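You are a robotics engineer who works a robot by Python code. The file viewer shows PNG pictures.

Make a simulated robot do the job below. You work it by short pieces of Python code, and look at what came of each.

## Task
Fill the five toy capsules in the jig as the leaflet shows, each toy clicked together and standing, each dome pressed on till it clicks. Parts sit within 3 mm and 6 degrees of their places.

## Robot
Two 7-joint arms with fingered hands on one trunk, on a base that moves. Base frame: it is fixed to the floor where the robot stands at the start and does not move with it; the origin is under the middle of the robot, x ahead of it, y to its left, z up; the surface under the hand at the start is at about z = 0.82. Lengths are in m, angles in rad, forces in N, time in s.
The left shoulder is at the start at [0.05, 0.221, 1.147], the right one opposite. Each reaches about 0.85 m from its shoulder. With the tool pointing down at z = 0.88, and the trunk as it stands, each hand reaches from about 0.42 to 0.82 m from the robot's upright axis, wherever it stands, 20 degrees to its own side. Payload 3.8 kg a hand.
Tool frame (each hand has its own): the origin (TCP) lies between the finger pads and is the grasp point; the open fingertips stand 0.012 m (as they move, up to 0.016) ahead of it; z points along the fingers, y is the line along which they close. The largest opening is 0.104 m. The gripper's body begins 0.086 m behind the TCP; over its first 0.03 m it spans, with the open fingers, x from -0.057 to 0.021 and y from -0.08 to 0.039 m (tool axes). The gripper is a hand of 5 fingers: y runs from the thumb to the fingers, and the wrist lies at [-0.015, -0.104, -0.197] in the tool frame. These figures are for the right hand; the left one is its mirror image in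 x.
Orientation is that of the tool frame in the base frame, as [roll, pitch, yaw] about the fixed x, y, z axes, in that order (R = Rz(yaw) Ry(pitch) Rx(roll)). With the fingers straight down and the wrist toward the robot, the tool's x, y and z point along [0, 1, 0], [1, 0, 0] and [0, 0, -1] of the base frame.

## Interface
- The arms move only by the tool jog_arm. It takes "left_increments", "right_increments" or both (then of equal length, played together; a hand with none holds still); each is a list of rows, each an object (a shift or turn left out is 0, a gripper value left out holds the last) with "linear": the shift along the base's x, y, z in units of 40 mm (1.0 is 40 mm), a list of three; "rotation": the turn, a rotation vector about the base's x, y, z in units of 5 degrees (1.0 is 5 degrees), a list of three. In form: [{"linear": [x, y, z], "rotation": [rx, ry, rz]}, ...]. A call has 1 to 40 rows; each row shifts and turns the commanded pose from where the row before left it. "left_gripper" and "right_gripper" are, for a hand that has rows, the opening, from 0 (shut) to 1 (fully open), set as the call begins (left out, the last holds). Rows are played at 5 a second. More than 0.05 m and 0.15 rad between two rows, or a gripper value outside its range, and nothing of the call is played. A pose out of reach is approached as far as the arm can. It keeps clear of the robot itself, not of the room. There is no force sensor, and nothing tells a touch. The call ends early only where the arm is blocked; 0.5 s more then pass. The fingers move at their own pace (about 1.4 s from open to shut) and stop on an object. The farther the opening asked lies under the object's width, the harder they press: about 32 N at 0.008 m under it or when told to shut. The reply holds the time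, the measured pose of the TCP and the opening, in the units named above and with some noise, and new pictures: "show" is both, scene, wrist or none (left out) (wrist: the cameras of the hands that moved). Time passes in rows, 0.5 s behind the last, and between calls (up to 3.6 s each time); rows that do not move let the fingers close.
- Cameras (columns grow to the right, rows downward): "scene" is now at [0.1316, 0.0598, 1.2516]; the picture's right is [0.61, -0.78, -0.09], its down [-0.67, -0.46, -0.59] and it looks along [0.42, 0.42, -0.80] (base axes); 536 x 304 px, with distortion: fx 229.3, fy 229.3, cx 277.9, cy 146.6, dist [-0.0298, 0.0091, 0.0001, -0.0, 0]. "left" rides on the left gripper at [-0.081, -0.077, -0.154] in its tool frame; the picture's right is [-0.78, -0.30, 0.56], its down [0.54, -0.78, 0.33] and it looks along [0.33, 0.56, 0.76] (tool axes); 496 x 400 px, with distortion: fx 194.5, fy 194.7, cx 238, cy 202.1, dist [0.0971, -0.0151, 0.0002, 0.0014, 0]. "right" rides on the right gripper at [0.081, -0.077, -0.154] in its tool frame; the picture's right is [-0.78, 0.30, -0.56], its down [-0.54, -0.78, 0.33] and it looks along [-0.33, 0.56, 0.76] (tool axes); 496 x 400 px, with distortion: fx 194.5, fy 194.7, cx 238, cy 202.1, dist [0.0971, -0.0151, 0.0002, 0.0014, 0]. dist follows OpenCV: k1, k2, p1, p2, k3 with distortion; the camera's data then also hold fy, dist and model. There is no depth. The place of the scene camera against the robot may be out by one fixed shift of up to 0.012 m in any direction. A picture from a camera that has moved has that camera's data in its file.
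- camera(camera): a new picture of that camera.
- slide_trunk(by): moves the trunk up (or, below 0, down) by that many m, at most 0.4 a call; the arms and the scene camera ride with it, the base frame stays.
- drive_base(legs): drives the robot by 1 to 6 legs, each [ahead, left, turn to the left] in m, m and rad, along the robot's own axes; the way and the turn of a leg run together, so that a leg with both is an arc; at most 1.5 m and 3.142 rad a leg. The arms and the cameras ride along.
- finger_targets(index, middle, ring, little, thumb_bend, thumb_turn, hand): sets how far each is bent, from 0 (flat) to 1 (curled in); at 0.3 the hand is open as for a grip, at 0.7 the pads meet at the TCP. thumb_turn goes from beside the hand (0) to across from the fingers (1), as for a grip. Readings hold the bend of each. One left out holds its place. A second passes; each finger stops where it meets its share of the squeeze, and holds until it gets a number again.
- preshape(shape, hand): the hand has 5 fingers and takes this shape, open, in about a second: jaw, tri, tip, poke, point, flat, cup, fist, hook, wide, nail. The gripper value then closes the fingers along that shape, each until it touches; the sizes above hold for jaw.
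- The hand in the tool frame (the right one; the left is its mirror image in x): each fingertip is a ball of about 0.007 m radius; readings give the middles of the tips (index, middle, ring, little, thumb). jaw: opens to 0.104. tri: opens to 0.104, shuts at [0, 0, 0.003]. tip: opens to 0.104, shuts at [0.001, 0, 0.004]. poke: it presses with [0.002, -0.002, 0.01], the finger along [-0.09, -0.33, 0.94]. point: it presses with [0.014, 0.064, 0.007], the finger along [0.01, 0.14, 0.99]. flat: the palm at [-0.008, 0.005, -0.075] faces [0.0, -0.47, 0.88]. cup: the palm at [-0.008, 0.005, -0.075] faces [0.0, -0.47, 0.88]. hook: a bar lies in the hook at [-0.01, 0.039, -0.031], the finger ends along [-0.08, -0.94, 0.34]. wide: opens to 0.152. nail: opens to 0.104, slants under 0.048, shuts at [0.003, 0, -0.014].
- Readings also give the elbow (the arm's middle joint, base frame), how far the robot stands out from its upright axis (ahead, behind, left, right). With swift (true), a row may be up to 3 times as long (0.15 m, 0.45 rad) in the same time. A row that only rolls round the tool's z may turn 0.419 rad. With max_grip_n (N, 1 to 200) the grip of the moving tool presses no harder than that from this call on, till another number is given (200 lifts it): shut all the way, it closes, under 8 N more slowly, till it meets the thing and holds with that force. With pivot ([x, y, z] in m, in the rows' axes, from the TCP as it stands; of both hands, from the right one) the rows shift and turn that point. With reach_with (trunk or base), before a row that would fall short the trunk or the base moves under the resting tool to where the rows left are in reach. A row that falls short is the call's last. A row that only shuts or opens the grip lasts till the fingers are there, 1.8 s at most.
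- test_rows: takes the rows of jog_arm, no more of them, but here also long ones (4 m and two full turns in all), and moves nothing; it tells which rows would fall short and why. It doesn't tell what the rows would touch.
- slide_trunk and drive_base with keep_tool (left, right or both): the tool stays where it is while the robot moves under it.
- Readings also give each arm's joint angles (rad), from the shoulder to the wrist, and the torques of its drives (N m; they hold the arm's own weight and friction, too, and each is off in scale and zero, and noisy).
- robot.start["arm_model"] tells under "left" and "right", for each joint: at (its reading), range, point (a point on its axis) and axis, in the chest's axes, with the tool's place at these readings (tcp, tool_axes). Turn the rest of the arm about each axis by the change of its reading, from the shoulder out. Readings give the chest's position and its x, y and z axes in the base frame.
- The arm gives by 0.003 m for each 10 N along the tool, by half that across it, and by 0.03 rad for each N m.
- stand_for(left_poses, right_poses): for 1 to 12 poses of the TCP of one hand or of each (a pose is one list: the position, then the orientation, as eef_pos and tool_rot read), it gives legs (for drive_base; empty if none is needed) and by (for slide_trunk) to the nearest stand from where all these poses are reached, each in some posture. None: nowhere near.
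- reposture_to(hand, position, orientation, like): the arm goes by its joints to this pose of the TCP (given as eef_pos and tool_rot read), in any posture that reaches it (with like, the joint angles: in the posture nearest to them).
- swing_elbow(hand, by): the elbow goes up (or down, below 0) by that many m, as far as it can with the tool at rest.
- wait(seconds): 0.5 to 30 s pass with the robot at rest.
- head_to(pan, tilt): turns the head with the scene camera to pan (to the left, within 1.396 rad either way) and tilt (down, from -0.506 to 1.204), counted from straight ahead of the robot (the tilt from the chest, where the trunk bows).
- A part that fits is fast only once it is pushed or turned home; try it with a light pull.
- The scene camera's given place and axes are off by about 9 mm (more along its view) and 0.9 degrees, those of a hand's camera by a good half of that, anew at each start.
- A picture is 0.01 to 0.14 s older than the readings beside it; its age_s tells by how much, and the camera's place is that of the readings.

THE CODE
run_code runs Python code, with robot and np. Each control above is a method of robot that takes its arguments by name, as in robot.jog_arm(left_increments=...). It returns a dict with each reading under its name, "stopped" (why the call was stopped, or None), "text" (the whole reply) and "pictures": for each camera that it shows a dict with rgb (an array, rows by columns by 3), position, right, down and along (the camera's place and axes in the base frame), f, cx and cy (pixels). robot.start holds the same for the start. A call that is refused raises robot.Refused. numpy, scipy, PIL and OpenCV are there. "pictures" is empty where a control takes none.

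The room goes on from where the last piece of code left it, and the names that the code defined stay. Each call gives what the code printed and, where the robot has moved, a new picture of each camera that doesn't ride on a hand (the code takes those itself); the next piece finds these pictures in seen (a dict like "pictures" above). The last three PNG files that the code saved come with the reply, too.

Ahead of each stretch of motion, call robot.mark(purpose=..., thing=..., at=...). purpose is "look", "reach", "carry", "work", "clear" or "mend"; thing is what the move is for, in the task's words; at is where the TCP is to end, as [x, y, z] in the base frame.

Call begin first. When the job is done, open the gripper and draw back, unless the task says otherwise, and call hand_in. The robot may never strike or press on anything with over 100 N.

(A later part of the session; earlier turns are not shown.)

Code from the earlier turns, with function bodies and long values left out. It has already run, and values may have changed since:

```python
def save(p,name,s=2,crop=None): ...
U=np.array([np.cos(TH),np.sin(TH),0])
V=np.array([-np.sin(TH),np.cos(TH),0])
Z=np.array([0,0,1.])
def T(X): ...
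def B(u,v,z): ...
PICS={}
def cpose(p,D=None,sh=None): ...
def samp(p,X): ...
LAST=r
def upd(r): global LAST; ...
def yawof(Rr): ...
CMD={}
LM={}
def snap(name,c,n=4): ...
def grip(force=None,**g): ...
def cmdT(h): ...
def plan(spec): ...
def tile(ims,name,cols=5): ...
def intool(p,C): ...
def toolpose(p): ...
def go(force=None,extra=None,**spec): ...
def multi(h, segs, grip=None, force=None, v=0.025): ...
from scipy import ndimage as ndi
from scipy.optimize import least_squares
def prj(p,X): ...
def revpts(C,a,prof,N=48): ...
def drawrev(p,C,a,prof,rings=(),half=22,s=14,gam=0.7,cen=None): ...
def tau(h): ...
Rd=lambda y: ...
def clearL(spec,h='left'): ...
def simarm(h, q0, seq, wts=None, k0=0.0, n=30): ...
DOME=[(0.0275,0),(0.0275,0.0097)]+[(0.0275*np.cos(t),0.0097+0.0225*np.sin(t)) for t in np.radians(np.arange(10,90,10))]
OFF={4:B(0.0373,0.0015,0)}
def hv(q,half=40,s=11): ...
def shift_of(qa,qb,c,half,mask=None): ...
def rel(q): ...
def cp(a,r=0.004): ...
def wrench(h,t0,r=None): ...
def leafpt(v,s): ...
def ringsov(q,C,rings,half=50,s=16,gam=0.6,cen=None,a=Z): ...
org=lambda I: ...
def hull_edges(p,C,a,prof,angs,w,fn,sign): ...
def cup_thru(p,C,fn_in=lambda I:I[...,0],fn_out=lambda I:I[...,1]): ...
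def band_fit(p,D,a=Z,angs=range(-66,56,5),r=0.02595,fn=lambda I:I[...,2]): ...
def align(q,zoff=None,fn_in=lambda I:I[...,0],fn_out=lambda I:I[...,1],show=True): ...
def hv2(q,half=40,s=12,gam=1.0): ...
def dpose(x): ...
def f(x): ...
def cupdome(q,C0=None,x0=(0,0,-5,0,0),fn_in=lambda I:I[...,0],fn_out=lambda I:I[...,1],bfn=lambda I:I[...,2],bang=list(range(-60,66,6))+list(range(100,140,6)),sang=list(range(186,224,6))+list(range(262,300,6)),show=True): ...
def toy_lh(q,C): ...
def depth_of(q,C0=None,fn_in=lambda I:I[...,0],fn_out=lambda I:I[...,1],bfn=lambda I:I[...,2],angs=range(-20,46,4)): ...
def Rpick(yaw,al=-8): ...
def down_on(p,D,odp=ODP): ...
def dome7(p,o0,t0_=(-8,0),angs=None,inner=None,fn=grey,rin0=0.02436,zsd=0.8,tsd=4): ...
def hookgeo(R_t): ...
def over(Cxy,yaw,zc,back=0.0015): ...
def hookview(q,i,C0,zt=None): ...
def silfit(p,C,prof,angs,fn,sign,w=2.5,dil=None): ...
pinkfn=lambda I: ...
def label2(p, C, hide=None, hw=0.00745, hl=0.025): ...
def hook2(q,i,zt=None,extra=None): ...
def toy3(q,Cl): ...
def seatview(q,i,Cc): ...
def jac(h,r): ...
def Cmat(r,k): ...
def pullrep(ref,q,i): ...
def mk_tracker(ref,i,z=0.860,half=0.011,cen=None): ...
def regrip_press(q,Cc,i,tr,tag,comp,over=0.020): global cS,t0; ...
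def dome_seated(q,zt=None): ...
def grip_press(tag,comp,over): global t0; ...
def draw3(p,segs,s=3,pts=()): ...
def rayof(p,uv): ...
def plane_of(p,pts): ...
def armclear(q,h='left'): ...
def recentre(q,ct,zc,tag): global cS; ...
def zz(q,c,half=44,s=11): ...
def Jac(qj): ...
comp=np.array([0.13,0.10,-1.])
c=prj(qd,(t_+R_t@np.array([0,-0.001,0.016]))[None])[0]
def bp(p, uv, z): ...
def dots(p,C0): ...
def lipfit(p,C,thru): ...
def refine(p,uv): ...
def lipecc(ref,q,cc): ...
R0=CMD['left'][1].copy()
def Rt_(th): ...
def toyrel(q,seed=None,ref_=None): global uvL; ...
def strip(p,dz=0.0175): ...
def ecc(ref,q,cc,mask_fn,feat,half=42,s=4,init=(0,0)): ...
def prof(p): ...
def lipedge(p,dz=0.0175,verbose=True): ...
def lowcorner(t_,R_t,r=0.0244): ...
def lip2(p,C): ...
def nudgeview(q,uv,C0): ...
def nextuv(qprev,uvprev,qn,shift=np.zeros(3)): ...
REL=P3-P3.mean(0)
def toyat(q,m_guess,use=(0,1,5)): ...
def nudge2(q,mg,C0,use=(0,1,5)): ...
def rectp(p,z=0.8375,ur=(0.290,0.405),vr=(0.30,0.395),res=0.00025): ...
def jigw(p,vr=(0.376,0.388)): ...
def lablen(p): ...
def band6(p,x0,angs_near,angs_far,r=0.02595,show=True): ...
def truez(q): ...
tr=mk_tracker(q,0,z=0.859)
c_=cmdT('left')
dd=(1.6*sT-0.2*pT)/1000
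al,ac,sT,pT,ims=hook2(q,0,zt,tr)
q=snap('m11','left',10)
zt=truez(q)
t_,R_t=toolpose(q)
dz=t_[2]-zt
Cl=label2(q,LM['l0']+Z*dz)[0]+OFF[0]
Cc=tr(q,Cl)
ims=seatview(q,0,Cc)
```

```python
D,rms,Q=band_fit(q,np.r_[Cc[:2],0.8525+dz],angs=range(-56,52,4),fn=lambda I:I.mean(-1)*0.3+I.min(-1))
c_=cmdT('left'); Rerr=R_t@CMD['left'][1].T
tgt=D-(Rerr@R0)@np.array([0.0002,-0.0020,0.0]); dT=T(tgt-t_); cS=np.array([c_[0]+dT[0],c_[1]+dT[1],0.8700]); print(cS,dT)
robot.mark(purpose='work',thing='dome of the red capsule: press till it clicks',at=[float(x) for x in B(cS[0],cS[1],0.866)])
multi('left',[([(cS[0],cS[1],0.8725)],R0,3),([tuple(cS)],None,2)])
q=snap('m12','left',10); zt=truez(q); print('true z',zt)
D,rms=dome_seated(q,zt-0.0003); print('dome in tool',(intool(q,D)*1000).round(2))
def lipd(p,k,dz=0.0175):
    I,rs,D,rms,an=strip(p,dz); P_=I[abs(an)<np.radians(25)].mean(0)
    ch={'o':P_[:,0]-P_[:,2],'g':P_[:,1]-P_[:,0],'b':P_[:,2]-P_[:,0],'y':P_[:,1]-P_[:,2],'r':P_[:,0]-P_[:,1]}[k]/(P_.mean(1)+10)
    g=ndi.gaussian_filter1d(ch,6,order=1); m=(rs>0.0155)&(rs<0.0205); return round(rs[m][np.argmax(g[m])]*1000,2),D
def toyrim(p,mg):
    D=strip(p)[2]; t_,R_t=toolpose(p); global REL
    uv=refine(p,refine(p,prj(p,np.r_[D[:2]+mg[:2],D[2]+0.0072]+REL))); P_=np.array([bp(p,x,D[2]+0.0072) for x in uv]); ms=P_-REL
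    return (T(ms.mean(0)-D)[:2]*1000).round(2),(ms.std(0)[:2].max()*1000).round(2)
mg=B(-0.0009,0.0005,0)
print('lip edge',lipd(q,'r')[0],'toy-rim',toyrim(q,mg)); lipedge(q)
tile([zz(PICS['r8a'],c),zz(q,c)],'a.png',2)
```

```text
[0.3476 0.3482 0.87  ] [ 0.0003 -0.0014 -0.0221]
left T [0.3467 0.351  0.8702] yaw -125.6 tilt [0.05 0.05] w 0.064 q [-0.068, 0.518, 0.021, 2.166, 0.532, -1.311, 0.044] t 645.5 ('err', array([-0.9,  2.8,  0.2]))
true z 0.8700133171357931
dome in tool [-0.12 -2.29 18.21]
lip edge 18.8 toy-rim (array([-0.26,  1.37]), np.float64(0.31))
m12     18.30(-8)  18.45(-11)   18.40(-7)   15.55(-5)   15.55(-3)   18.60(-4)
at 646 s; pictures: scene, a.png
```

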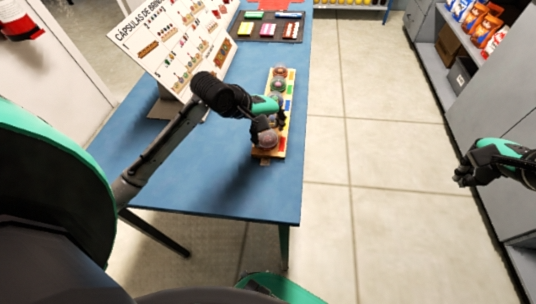

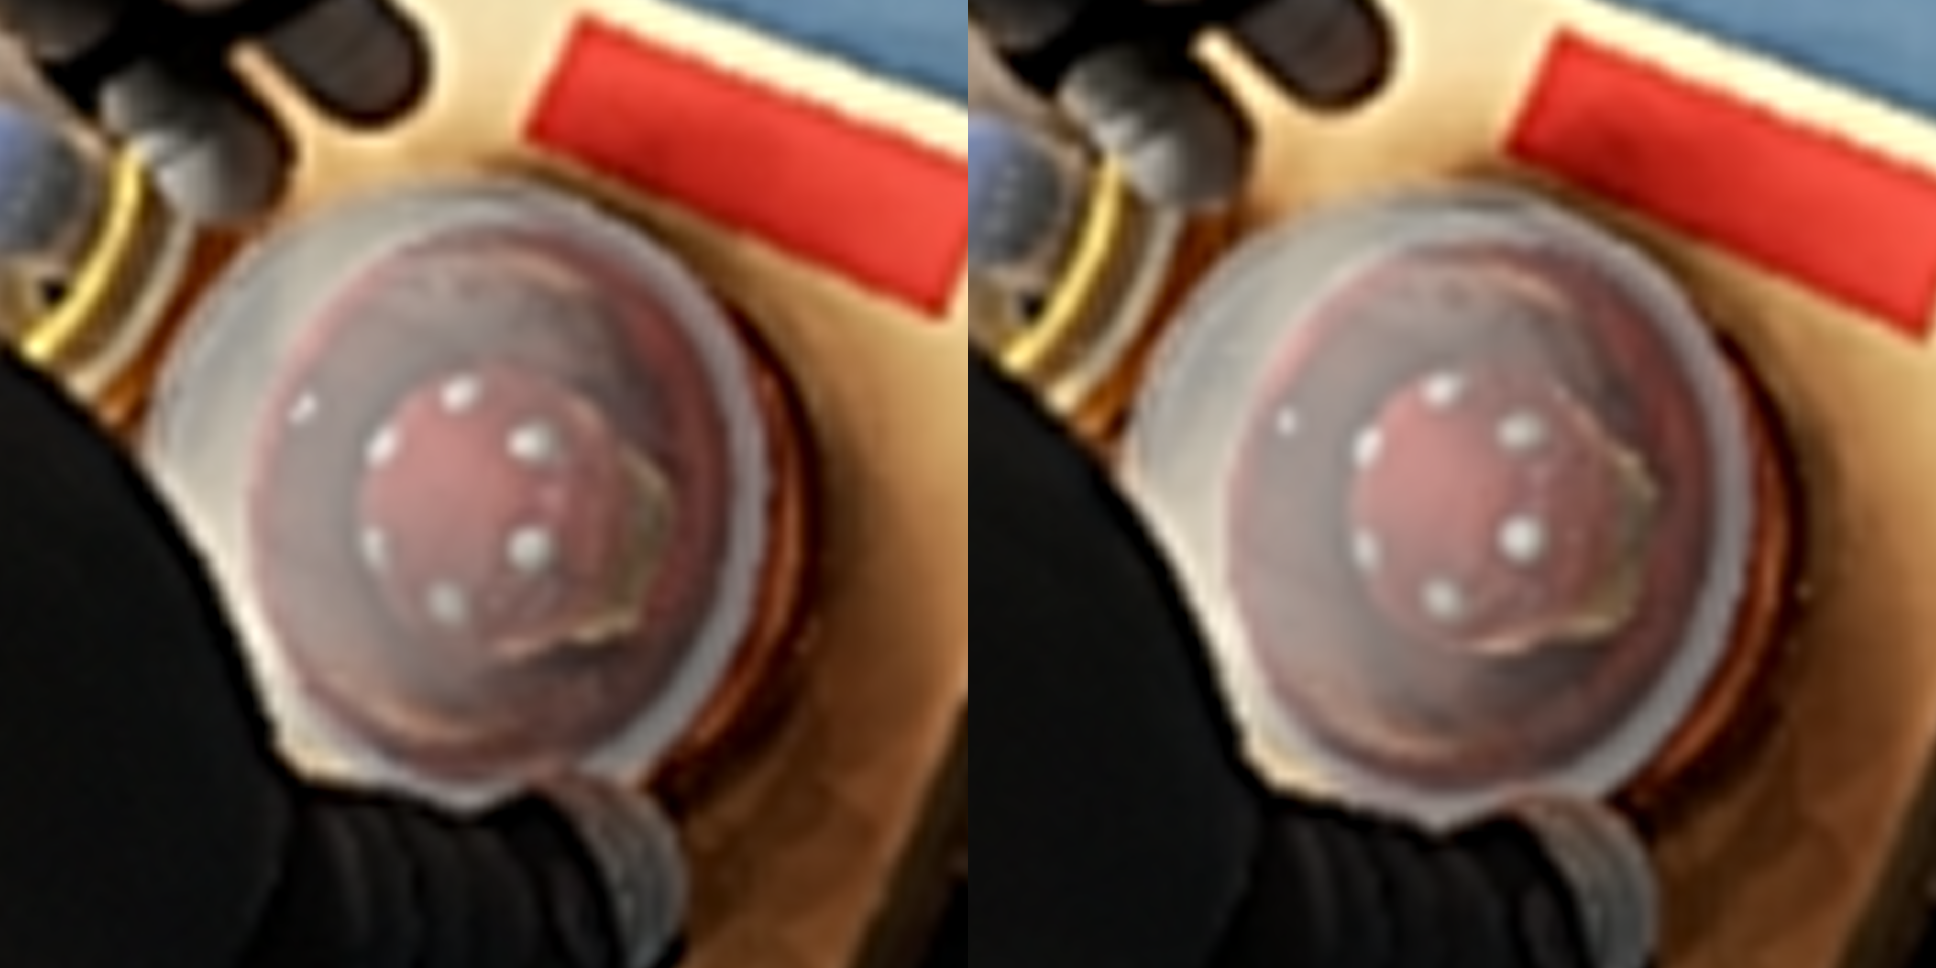

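```python
t0=tau('left'); grip(force=4,left=0); qd=snap('m13','left',8)
print('gripped: lip edge',lipd(qd,'r')[0],'toy-rim',toyrim(qd,mg))
multi('left',[([tuple(cS+comp*0.002)],None,3),([tuple(cS+comp*0.018)],None,6)],grip=0,force=24)
q=snap('m14','left',10); print('force',wrench('left',t0),'true z',truez(q))
print('pressed: lip edge',lipd(q,'r',0.0155)[0],'toy-rim',toyrim(q,mg))
pullrep(qd,q,0)
tile([zz(qd,c),zz(q,c)],'a.png',2)
```

```text
left T [0.3465 0.3508 0.8703] yaw -125.6 tilt [0.04 0.03] w 0.0464 q [-0.068, 0.518, 0.021, 2.166, 0.532, -1.311, 0.044] t 646.9 ('err', array([-1.1,  2.7,  0.3]))
   tips [[-0.0094, 0.0275, 0.0045], [0.0096, 0.0288, 0.0042], [-0.0001, -0.0332, 0.003]]
gripped: lip edge 19.4 toy-rim (array([-0.25,  1.71]), np.float64(0.29))
left T [0.3467 0.3512 0.866 ] yaw -125.6 tilt [-0.43 -1.08] w 0.0387 q [-0.089, 0.517, 0.026, 2.162, 0.527, -1.272, 0.035] t 648.9 ('err', array([-3.3,  1.2, 14. ]))
force (array([ 0.9,  1.8, 27.6]), array([ 0.93,  1.67, 27.56,  0.03,  0.02,  0.04])) true z 0.8659490474425819
pressed: lip edge 18.5 toy-rim (array([0.14, 0.54]), np.float64(0.39))
m14 toy px [-2.08 -1.16] label px [-1.45 -1.49] TCP rise mm -4.2
at 649 s; pictures: scene, a.png
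```

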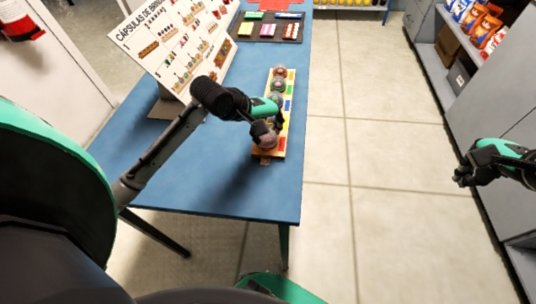

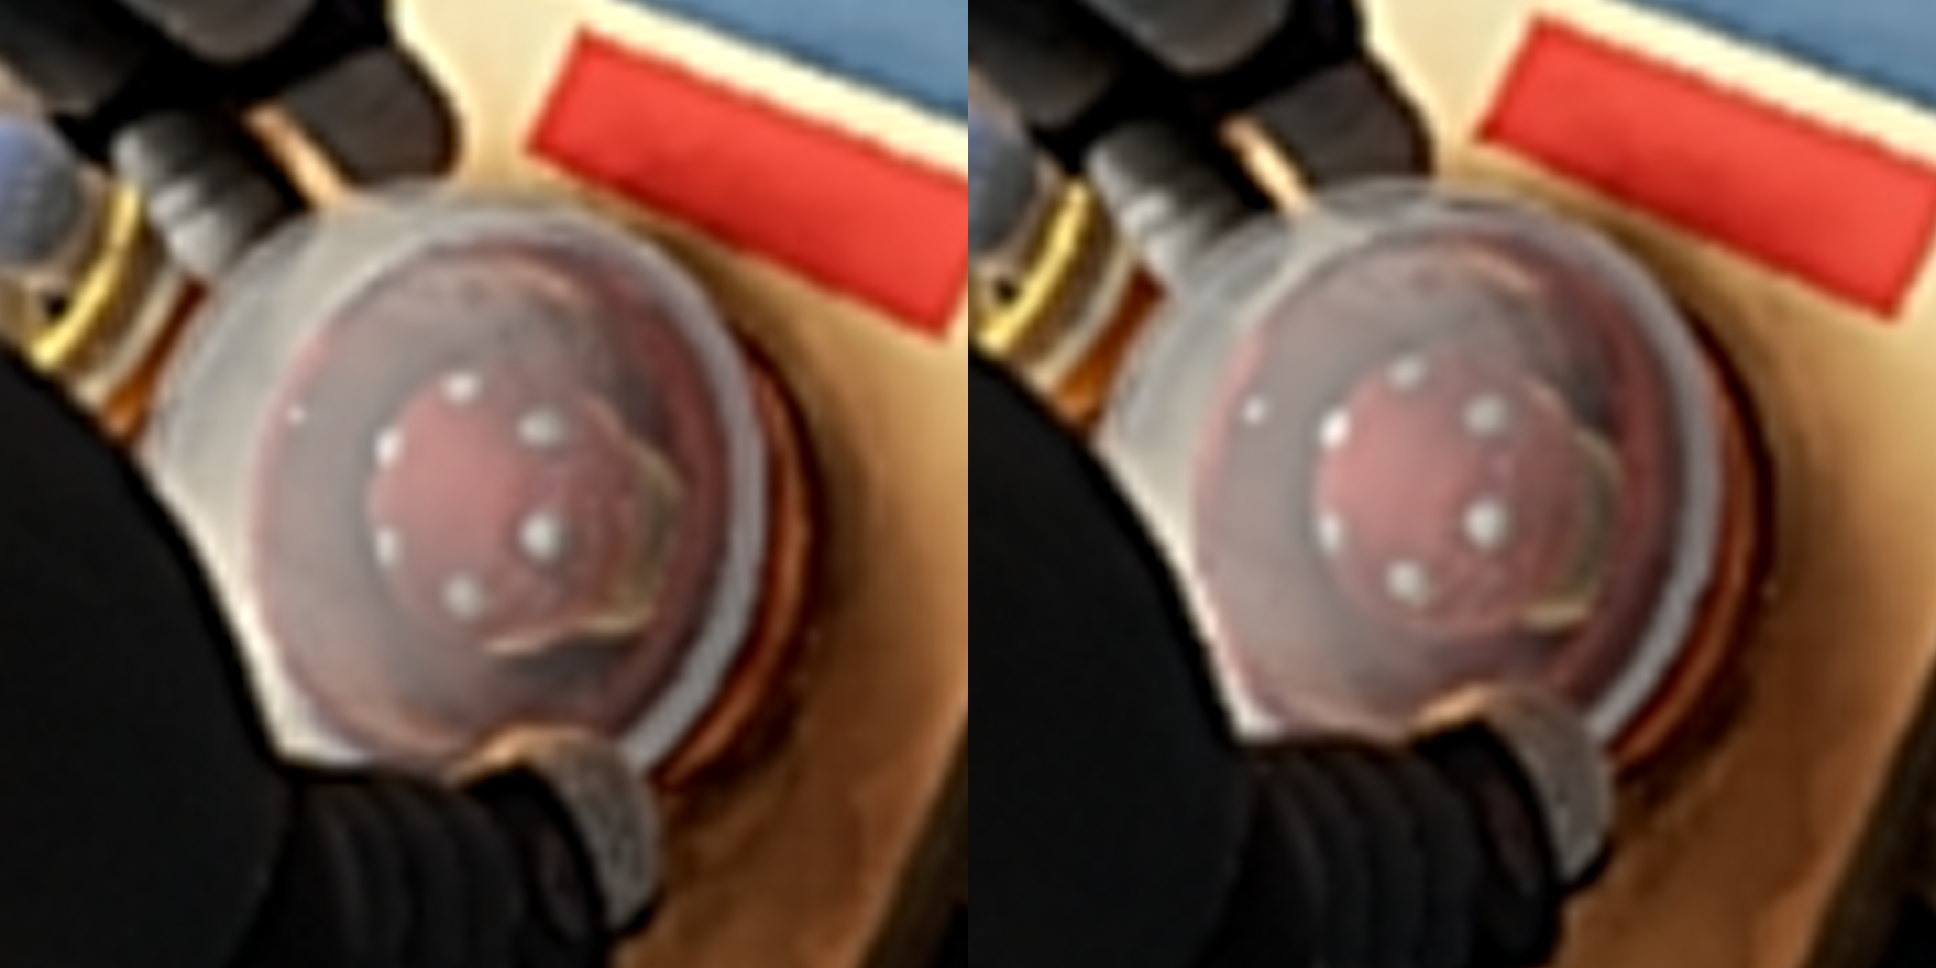

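```python
for nm in ('r8a','r9b','r9c','r10'):
    try: print(nm,lipd(PICS[nm],'r')[0],toyrim(PICS[nm],B(0.001,0.001,0)))
    except Exception as ex: print(ex)
multi('left',[([tuple(cS+comp*0.024)],None,3)])
q=snap('m15','left',10); print('force',wrench('left',t0),'true z',truez(q))
print('pressed: lip edge',lipd(q,'r',0.015)[0],'toy-rim',toyrim(q,mg))
tile([zz(PICS['m14'],c),zz(q,c)],'a.png',2)
```

```text
r8a 18.7 (array([1. , 1.1]), np.float64(0.36))
r9b 19.3 (array([1.83, 1.73]), np.float64(0.38))
r9c 18.95 (array([2.16, 1.35]), np.float64(0.38))
r10 19.25 (array([2.07, 1.62]), np.float64(0.27))
left T [0.3473 0.3511 0.8645] yaw -125.7 tilt [-0.46 -1.28] w 0.0401 q [-0.093, 0.517, 0.028, 2.161, 0.527, -1.265, 0.031] t 649.8 ('err', array([-3.4,  0.5, 18.5]))
force (array([-0.7, -0.2, 34.5]), array([-0.46, -0.4 , 34.41,  0.05,  0.06, -0.03])) true z 0.8654237110671824
pressed: lip edge 18.45 toy-rim (array([0.36, 0.48]), np.float64(0.39))
at 650 s; pictures: scene, a.png
```

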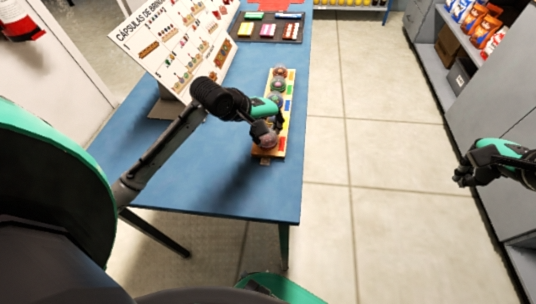

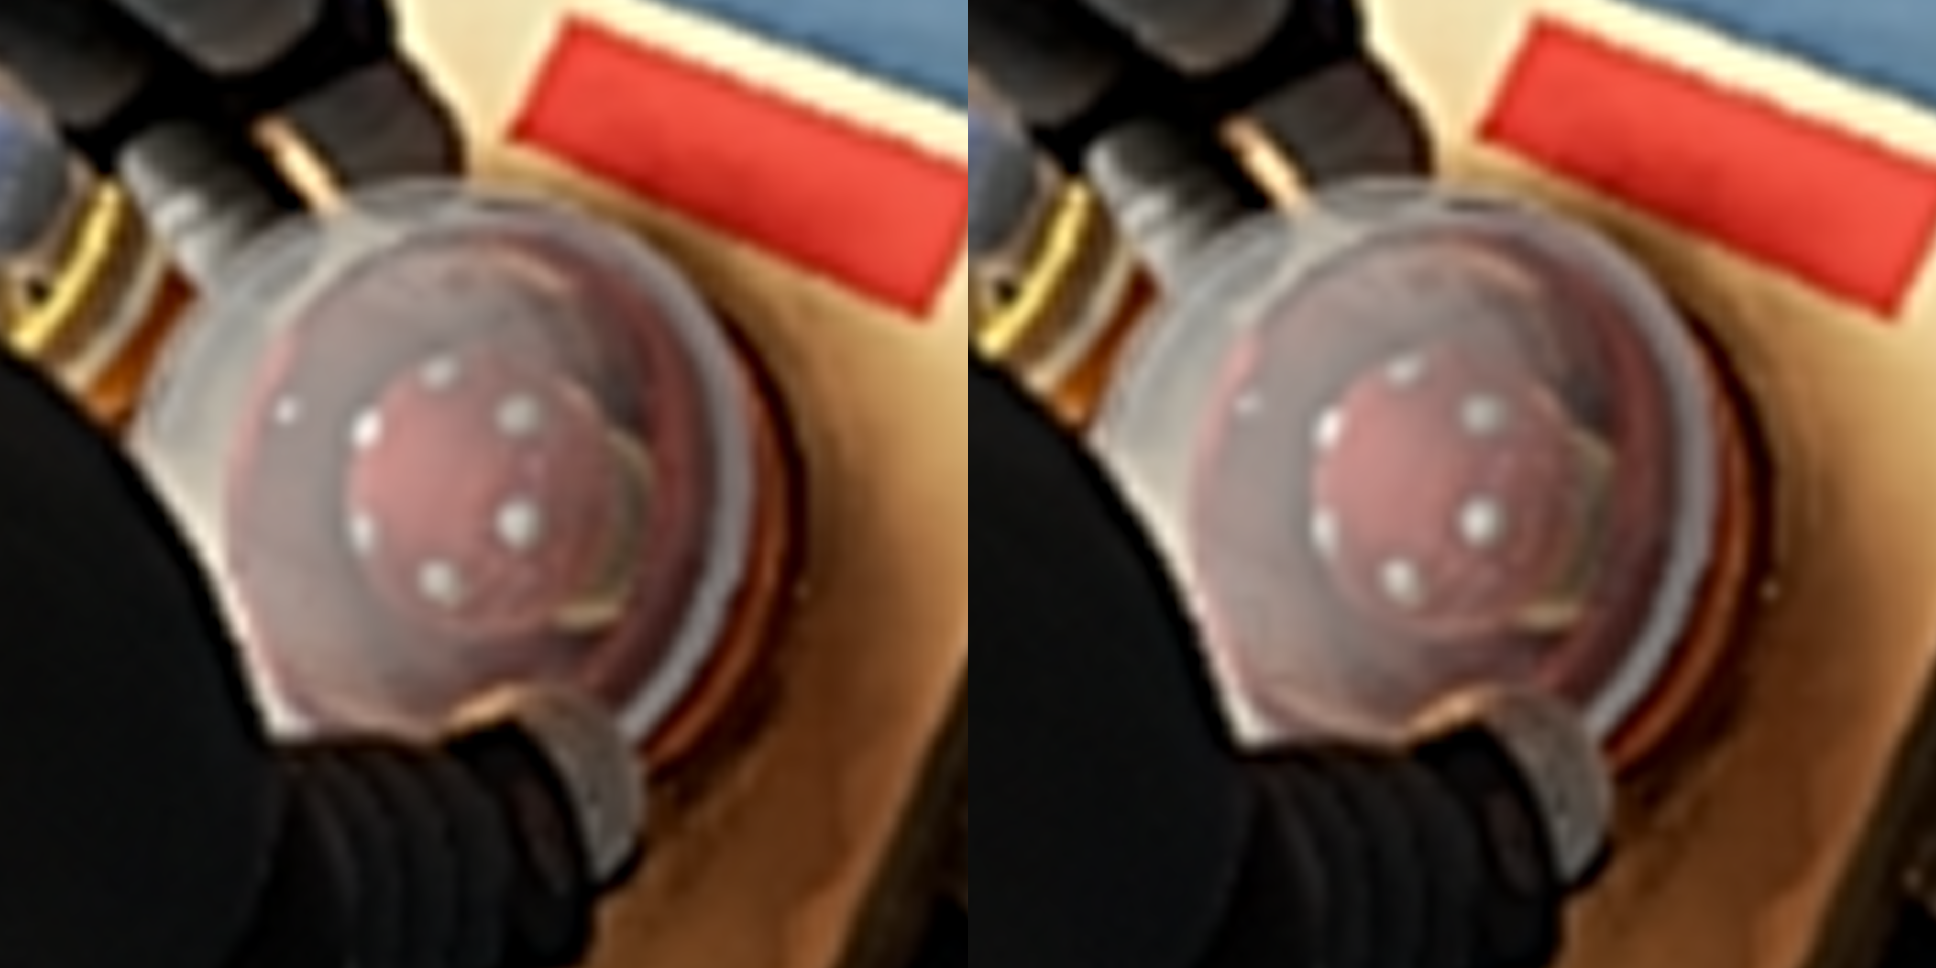

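```python
multi('left',[([tuple(cS+np.array([0,0,-0.0012]))],None,7)])
grip(force=6,left=0)
qa=snap('m16','left',8); print('relaxed: lip edge',lipd(qa,'r')[0],'toy-rim',toyrim(qa,mg),truez(qa))
multi('left',[([tuple(cS+np.array([0,0,0.0055]))],None,5)])
q=snap('m17','left',10); print('lifted: lip edge',lipd(q,'r')[0],'toy-rim',toyrim(q,mg),truez(q))
pullrep(qa,q,0)
tile([zz(qa,c),zz(q,c)],'a.png',2)
```

```text
left T [0.347  0.3509 0.8675] yaw -125.5 tilt [-0.09  0.06] w 0.0389 q [-0.075, 0.522, 0.023, 2.168, 0.534, -1.304, 0.044] t 651.5 ('err', array([-0.6,  2.7, -1.3]))
left T [0.3469 0.3509 0.8676] yaw -125.6 tilt [-0.11  0.05] w 0.0404 q [-0.075, 0.522, 0.023, 2.168, 0.534, -1.304, 0.044] t 652.2 ('err', array([-0.8,  2.7, -1.2]))
   tips [[-0.0088, 0.0257, 0.0038], [0.0083, 0.0271, 0.0044], [0.0004, -0.0317, 0.003]]
relaxed: lip edge 18.4 toy-rim (array([0.08, 0.63]), np.float64(0.26)) 0.8677697033565738
left T [0.3466 0.3503 0.874 ] yaw -125.6 tilt [ 0.05 -0.09] w 0.0426 q [-0.065, 0.527, 0.026, 2.176, 0.541, -1.321, 0.049] t 653.6 ('err', array([-1. ,  2.1, -1.5]))
lifted: lip edge 18.25 toy-rim (array([0.19, 0.58]), np.float64(0.26)) 0.8740374624703153
m17 toy px [ 0.23 -0.04] label px [2.55 1.64] TCP rise mm 6.4
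at 654 s; pictures: scene, a.png
```

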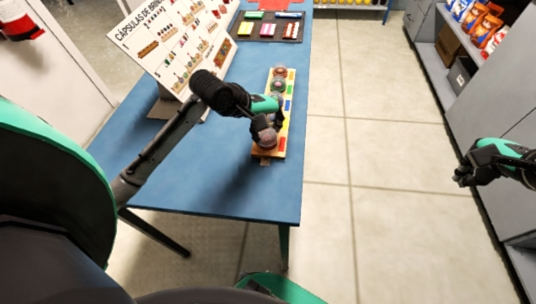

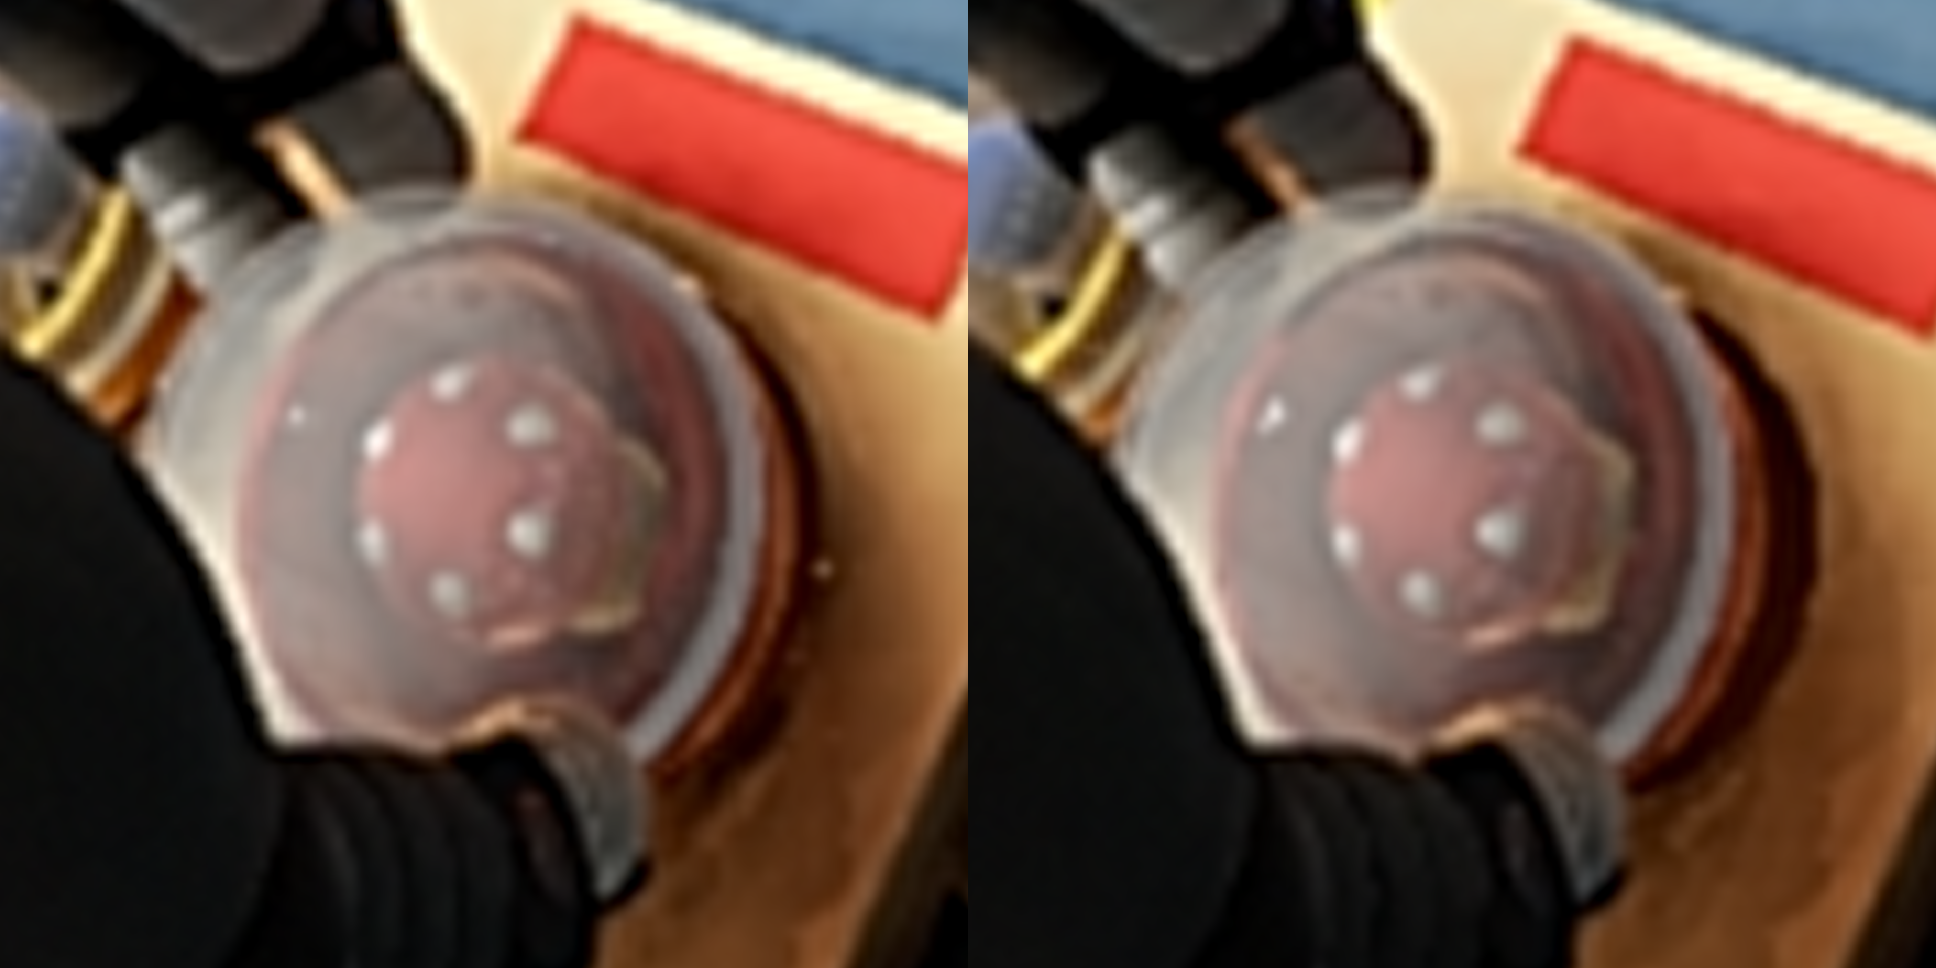

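```python
upd(robot.wait(seconds=3))
q=snap('m18','left',10); print('held: lip edge',lipd(q,'r')[0],'toy-rim',toyrim(q,mg))
pullrep(PICS['m17'],q,0)
POCK=B(0.0385,0.0002,0)
def cap_vs_pocket(q,i,zt,zrim):
    t_,R_t=toolpose(q); dz=t_[2]-zt
    Lb=label2(q,LM['l%d'%i]+Z*dz)[0]; D0=t_+R_t@np.array([0,-0.002,0.0175]); D0[2]=zrim+dz
    D,rms,Q=band_fit(q,D0,angs=range(-56,44,4),fn=lambda I:I.mean(-1)*0.3+I.min(-1)); return (T(D-Lb-POCK)[:2]*1000).round(2)
za=truez(qa); zb=truez(q)
print('seated',cap_vs_pocket(qa,0,za,0.8503),'lifted',cap_vs_pocket(q,0,zb,0.8503+zb-za))
```

```text
held: lip edge 18.35 toy-rim (array([0.24, 0.67]), np.float64(0.25))
m18 toy px [-0.32  0.28] label px [0.02 0.14] TCP rise mm -0.2
seated [ 0.67 -1.32] lifted [ 0.7  -1.52]
at 657 s; pictures: scene
```

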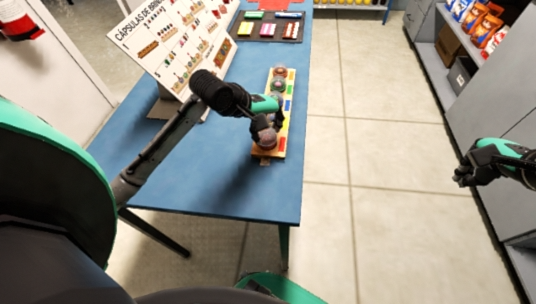

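```python
robot.mark(purpose='clear',thing='red capsule',at=[float(x) for x in B(cS[0],cS[1],0.912)])
multi('left',[([(cS[0]-0.0005,cS[1]+0.0011,0.8690)],None,5)])
grip(left=0.60)
q=snap('m19','left',10); zt=truez(q)
print('released: lip edge',lipd(q,'r')[0],'toy-rim',toyrim(q,mg),'cup-pocket',cap_vs_pocket(q,0,zt,0.8503)); lipedge(PICS['m12']); lipedge(q)
tile([zz(PICS['m12'],c),zz(q,c)],'a.png',2)
```

```text
left T [0.3455 0.3517 0.8685] yaw -125.6 tilt [ 0.06 -0.05] w 0.0426 q [-0.073, 0.52, 0.017, 2.169, 0.529, -1.304, 0.049] t 657.9 ('err', array([-1.6,  2.4, -0.5]))
left T [0.3457 0.3517 0.8685] yaw -125.6 tilt [ 0.09 -0.05] w 0.0634 q [-0.073, 0.52, 0.017, 2.169, 0.529, -1.306, 0.049] t 659.5 ('err', array([-1.4,  2.4, -0.5]))
   tips [[-0.0089, 0.0378, 0.004], [0.0072, 0.0385, 0.0042], [0.0002, -0.0401, 0.0034]]
released: lip edge 17.95 toy-rim (array([-0.28,  0.11]), np.float64(0.31)) cup-pocket [-0.43  0.1 ]
m12     18.30(-8)  18.45(-11)   18.40(-7)   15.55(-5)   15.55(-3)   18.60(-4)
m19    17.65(-10)  17.65(-13)   17.65(-9)   17.90(+3)   20.50(-2)   17.80(-4)
at 659 s; pictures: scene, a.png
```

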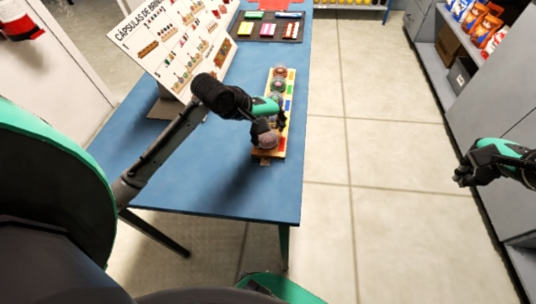

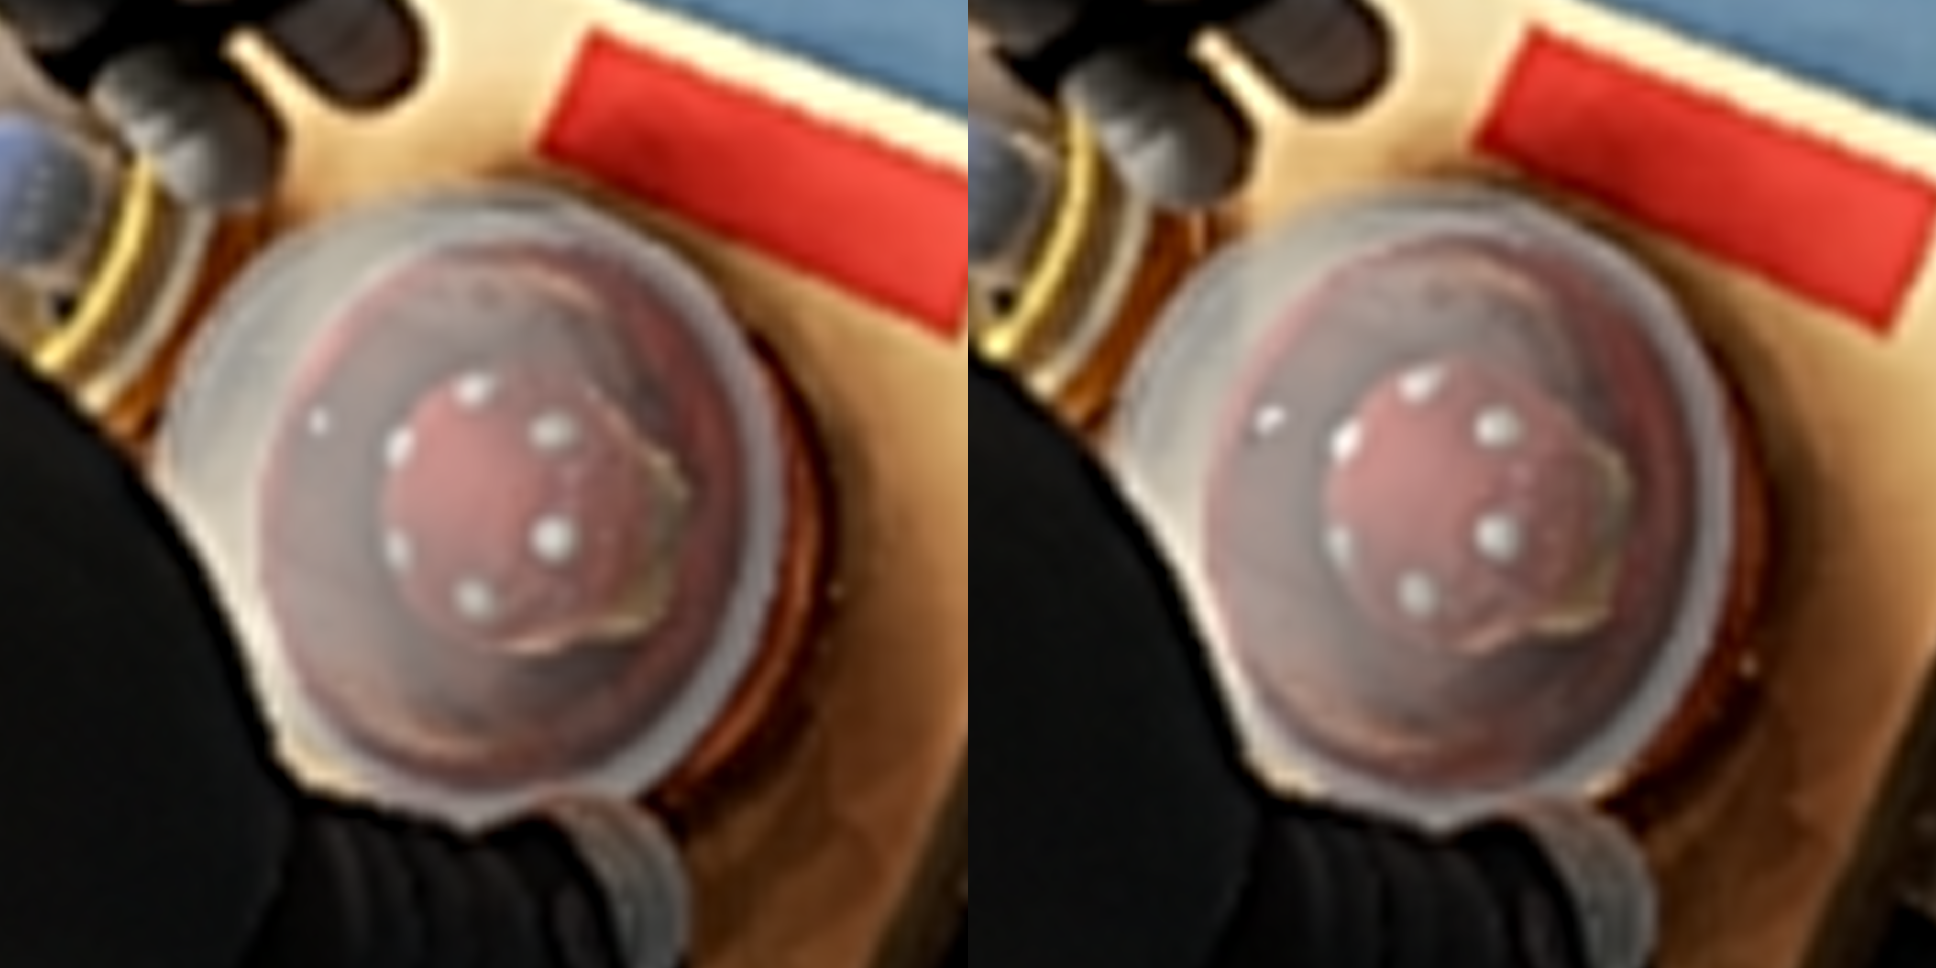

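```python
for nm in ('xc','xd','xe','xf','xg'):
    t_,R_t=toolpose(PICS[nm]); print(nm,T(t_),np.degrees(yawof(R_t)) if abs(yawof(R_t))<7 else yawof(R_t))
def tzgen(p,i):
    # true TCP height from the label's apparent length
    C=label2(p,LM['l%d'%i])[0]; vs=np.arange(-0.03,0.03,0.00005); W=[]
    for du in np.arange(-0.005,0.002,0.001):
        I,ok=samp(p,C+du*U+vs[:,None]*V); a_=I[len(vs)//2]; d_=np.linalg.norm(I-a_,axis=1); g=ndi.gaussian_filter1d(d_,10,order=1); W.append(vs[vs>0.02][np.argmax(g[vs>0.02])]-vs[vs<-0.02][np.argmin(g[vs<-0.02])])
    h=cpose(p)[0][2]-0.8375; return toolpose(p)[0][2]+h*(0.050/np.median(W)-1),np.median(W)*1000
for nm,i in (('m19',0),('y7',1),('b7',2),('ga',3),('xg',4)):
    p_=PICS[nm]; zt,w_=tzgen(p_,i); print(nm,round(toolpose(p_)[0][2],4),round(zt,4),round(w_,2),'cup-pocket',cap_vs_pocket(p_,i,toolpose(p_)[0][2],0.8503 if i<4 else 0.8518))
```

```text
xc [0.3519 0.0535 0.8681] -100.75666493614239
xd [0.3517 0.0535 0.8682] -100.76527577355014
xe [0.3516 0.0543 0.8671] -100.78036377565981
xf [0.3513 0.0536 0.8719] -100.66873895040582
xg [0.3515 0.0524 0.8688] -100.8043437578839
m19 0.8685 0.8685 50.0 cup-pocket [-0.32  0.17]
y7 0.87 0.8676 50.65 cup-pocket [-0.45  0.45]
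b7 0.8671 0.8675 49.9 cup-pocket [-0.53  0.36]
ga 0.868 0.8667 50.35 cup-pocket [-1.85 -0.93]
xg 0.8688 0.8672 50.45 cup-pocket [0.17 2.51]
at 659 s; pictures: none, as the robot has not moved
```

```python
c0=cmdT('left').copy()
Gs=revpts(B(0.3493,0.1245,0.850),Z,DOME,72)
for yw in (-110,-120,-130,-140):
    spec=dict(left=dict(wps=[(c0[0],c0[1],0.916),(0.352,0.053,0.912),(0.352,0.053,0.869),(0.354,0.055,0.845)],yaw=yw,v=0.03,blend=0.02,rs=(0.15,0.7)))
    pl=plan({k:dict(v) for k,v in spec.items()}); t=robot.test_rows(left_increments=pl['left'][0])['text']; print(yw,t.split('\n')[0][:200]); clearL(spec)
    R_=Rd(yw); P_=B(0.352,0.053,0.866); th=[((0,-0.040,0.003),0.0075),((0,-0.046,-0.012),0.009),((0,-0.052,-0.03),0.011)]
    print('  thumb clearance',[round((np.linalg.norm(Gs-(P_+R_@np.array(x)),axis=1).min()-r)*1000,1) for x,r in th])
```

```text
-110 every row is in reach
leaflet clearance mm [192, 196, 205, 210, 205, 202, 201, 201, 199, 199, 201, 201, 200, 196, 182, 171, 165]
  thumb clearance [np.float64(3.1), np.float64(3.2), np.float64(12.0)]
-120 every row is in reach
leaflet clearance mm [192, 196, 205, 210, 205, 201, 200, 200, 198, 199, 198, 198, 197, 193, 180, 169, 164]
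  thumb clearance [np.float64(8.6), np.float64(9.3), np.float64(17.3)]
-130 left hand would fall short: row 15 (row 15: the arm is stretched; short by 0.021 m and 0.0 rad; the last pose is in reach with the trunk moved by -0.15 m; with reach_with the robot looks for a place f
leaflet clearance mm [192, 196, 205, 210, 204, 200, 199, 198, 197, 196, 192, 191, 195, 191, 177, 166, 162]
  thumb clearance [np.float64(15.0), np.float64(16.1), np.float64(23.7)]
-140 left hand would fall short: row 13, 14, 15 (row 13: the arm is stretched; short by 0.01 m and 0.0 rad; the last pose is in reach with the trunk moved by -0.15 m; with reach_with the robot looks for a 
leaflet clearance mm [192, 196, 205, 210, 204, 199, 198, 196, 194, 187, 182, 183, 186, 182, 168, 157, 152]
  thumb clearance [np.float64(21.8), np.float64(23.5), np.float64(30.7)]
at 659 s; pictures: scene
```

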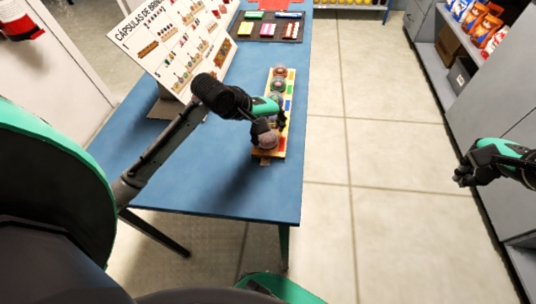

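```python
for a_,b_ in (('xd','xe'),('g7','g8'),('b5b','b5c'),('y5b','y5c'),('r9b','r9c'),('m13','m14')):
    ra,rb=PICS[a_]['r'],PICS[b_]['r']
    try:
        print(a_,np.round(ra['left_joint angles'],2),wrench('left',np.array(ra['left_joint torques']),rb)[0],'w',ra['left_grip_width'],rb['left_grip_width'])
    except Exception as ex: print(a_,ex,list(ra.keys())[:10])
print([ (k,globals()[k]) for k in ('kk','kc','KK','kfit','k_') if k in globals()])
```

```text
xd [ 1.02  0.39 -0.37  0.7   0.44 -0.95  0.13] [-1.   0.3 25.1] w 0.0486 0.0435
g7 [ 0.73  0.54 -0.28  1.14  0.76 -1.1  -0.27] [-0.1  2.  25.8] w 0.0475 0.0433
b5b [ 0.44  0.57 -0.15  1.56  0.68 -1.2  -0.12] [-0.3  1.2 21.6] w 0.0491 0.0437
y5b [ 0.18  0.61 -0.08  1.9   0.64 -1.25  0.02] [ 0.7  0.8 26.2] w 0.0485 0.0427
r9b [-0.07  0.54  0.02  2.16  0.55 -1.31  0.05] [-1.5  0.6 27.2] w 0.0478 0.0433
m13 [-0.07  0.52  0.02  2.17  0.53 -1.31  0.04] [ 1.3  2.3 28.4] w 0.0464 0.0387
[]
at 659 s; pictures: none, as the robot has not moved
```

```python
data=[(PICS['m14']['r'],np.array([-2.1,-1.4,13.7]),np.array([0.9,1.8,27.6])),(PICS['m15']['r'],np.array([-2.3,-2.1,18.9]),np.array([-0.7,-0.2,34.5])),(PICS['r9c']['r'],np.array([-1.7,-1.35,17.3]),np.array([-1.1,1.3,28.2])),(PICS['y5c']['r'],np.array([-1.5,-1.1,16.5]),np.array([0.7,0.8,26.2]))]
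s_=least_squares(lambda k:np.concatenate([Cmat(r,k)@F-d for r,d,F in data]),[0.002,0.001,0.001],bounds=(0,1)); kk=s_.x; print(kk,s_.fun.round(1))
for nm in ('xe','g8','b5c','y5c','m14'):
    d=Cmat(PICS[nm]['r'],kk)@np.array([0,0,1.]); print(nm,d.round(3),(-d/d[2]).round(2))
x_,y_,hd=LAST['robot x, y, heading']; print(x_,y_,hd)
st0=(0.269,0.843,-112,1.223)
o=simarm('left',LAST['left_joint angles'],[(st0,c0,R0),(st0,(c0[0],c0[1],0.916),R0),(st0,(0.352,0.053,0.912),Rd(-118)),(st0,(0.352,0.053,0.869),Rd(-118)),(st0,(0.354,0.055,0.84),Rd(-118))],n=10); print(o[9::10].round(2))
```

```text
[0.     0.0032 0.    ] [ 0.9 -1.9  1.1  0.8 -2.2  0.1 -0.2 -1.6 -2.1  0.7 -3.3 -1.1]
xe [-0.287 -0.189  0.526] [ 0.55  0.36 -1.  ]
g8 [-0.152 -0.183  0.595] [ 0.26  0.31 -1.  ]
b5c [-0.056 -0.178  0.61 ] [ 0.09  0.29 -1.  ]
y5c [-0.032 -0.169  0.593] [ 0.05  0.28 -1.  ]
m14 [-0.037 -0.128  0.545] [ 0.07  0.23 -1.  ]
-0.0141 0.8846 -1.632
[[ 0.01  0.55  0.06  2.23  0.59 -1.45  0.09  0.    0.6   0.66  0.97]
 [ 1.1   0.39 -0.2   0.66  0.57 -1.06 -0.34  0.    0.47  0.46  1.1 ]
 [ 1.11  0.36 -0.2   0.5   0.59 -0.93 -0.41  0.    0.46  0.46  1.1 ]
 [ 1.15  0.33 -0.19  0.34  0.61 -0.83 -0.49  0.    0.45  0.46  1.11]]
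at 659 s; pictures: none, as the robot has not moved
```

```python
robot.mark(purpose='mend',thing='dome of the orange capsule: press till it clicks',at=[float(x) for x in B(0.352,0.053,0.869)])
go(left=dict(wps=[(c0[0],c0[1],0.917),(0.352,0.052,0.914),(0.352,0.052,0.903)],yaw=-116,v=0.032,blend=0.02,rs=(0.15,0.8),grip=0.60))
q=snap('o1','left',10); save(q,'b.png',2)
t_,R_t=toolpose(q); zt,w_=tzgen(q,4); print(zt,w_)
Lb=label2(q,LM['l4'])[0]; D0=Lb+POCK+B(0.0002,0.0025,0); D0[2]=0.8518
D,rms,Q=band_fit(q,D0,angs=range(-56,44,4),fn=lambda I:I.mean(-1)*0.3+I.min(-1)); print(T(D),rms,T(D-Lb-POCK),intool(q,D))
cc=prj(q,D[None])[0]; im=drawrev(q,D,Z,DOME,rings=[(0.02595,0)],half=36,s=12,gam=0.9,cen=cc); tile([im],'a.png',1)
```

```text
left T [0.3506 0.053  0.9024] yaw -116.6 tilt [0.   0.01] w 0.0636 q [1.063, 0.379, -0.202, 0.679, 0.555, -1.04, -0.298] t 662.8 ('err', array([-1.4,  1. , -0.6]))
0.9012899434312502 50.25000000000144
[0.3515 0.0534 0.8518] 0.4368576157862691 [0.0001 0.0024 0.0143] [ 0.0006 -0.0008  0.0506]
at 663 s; pictures: scene, b.png, a.png
```

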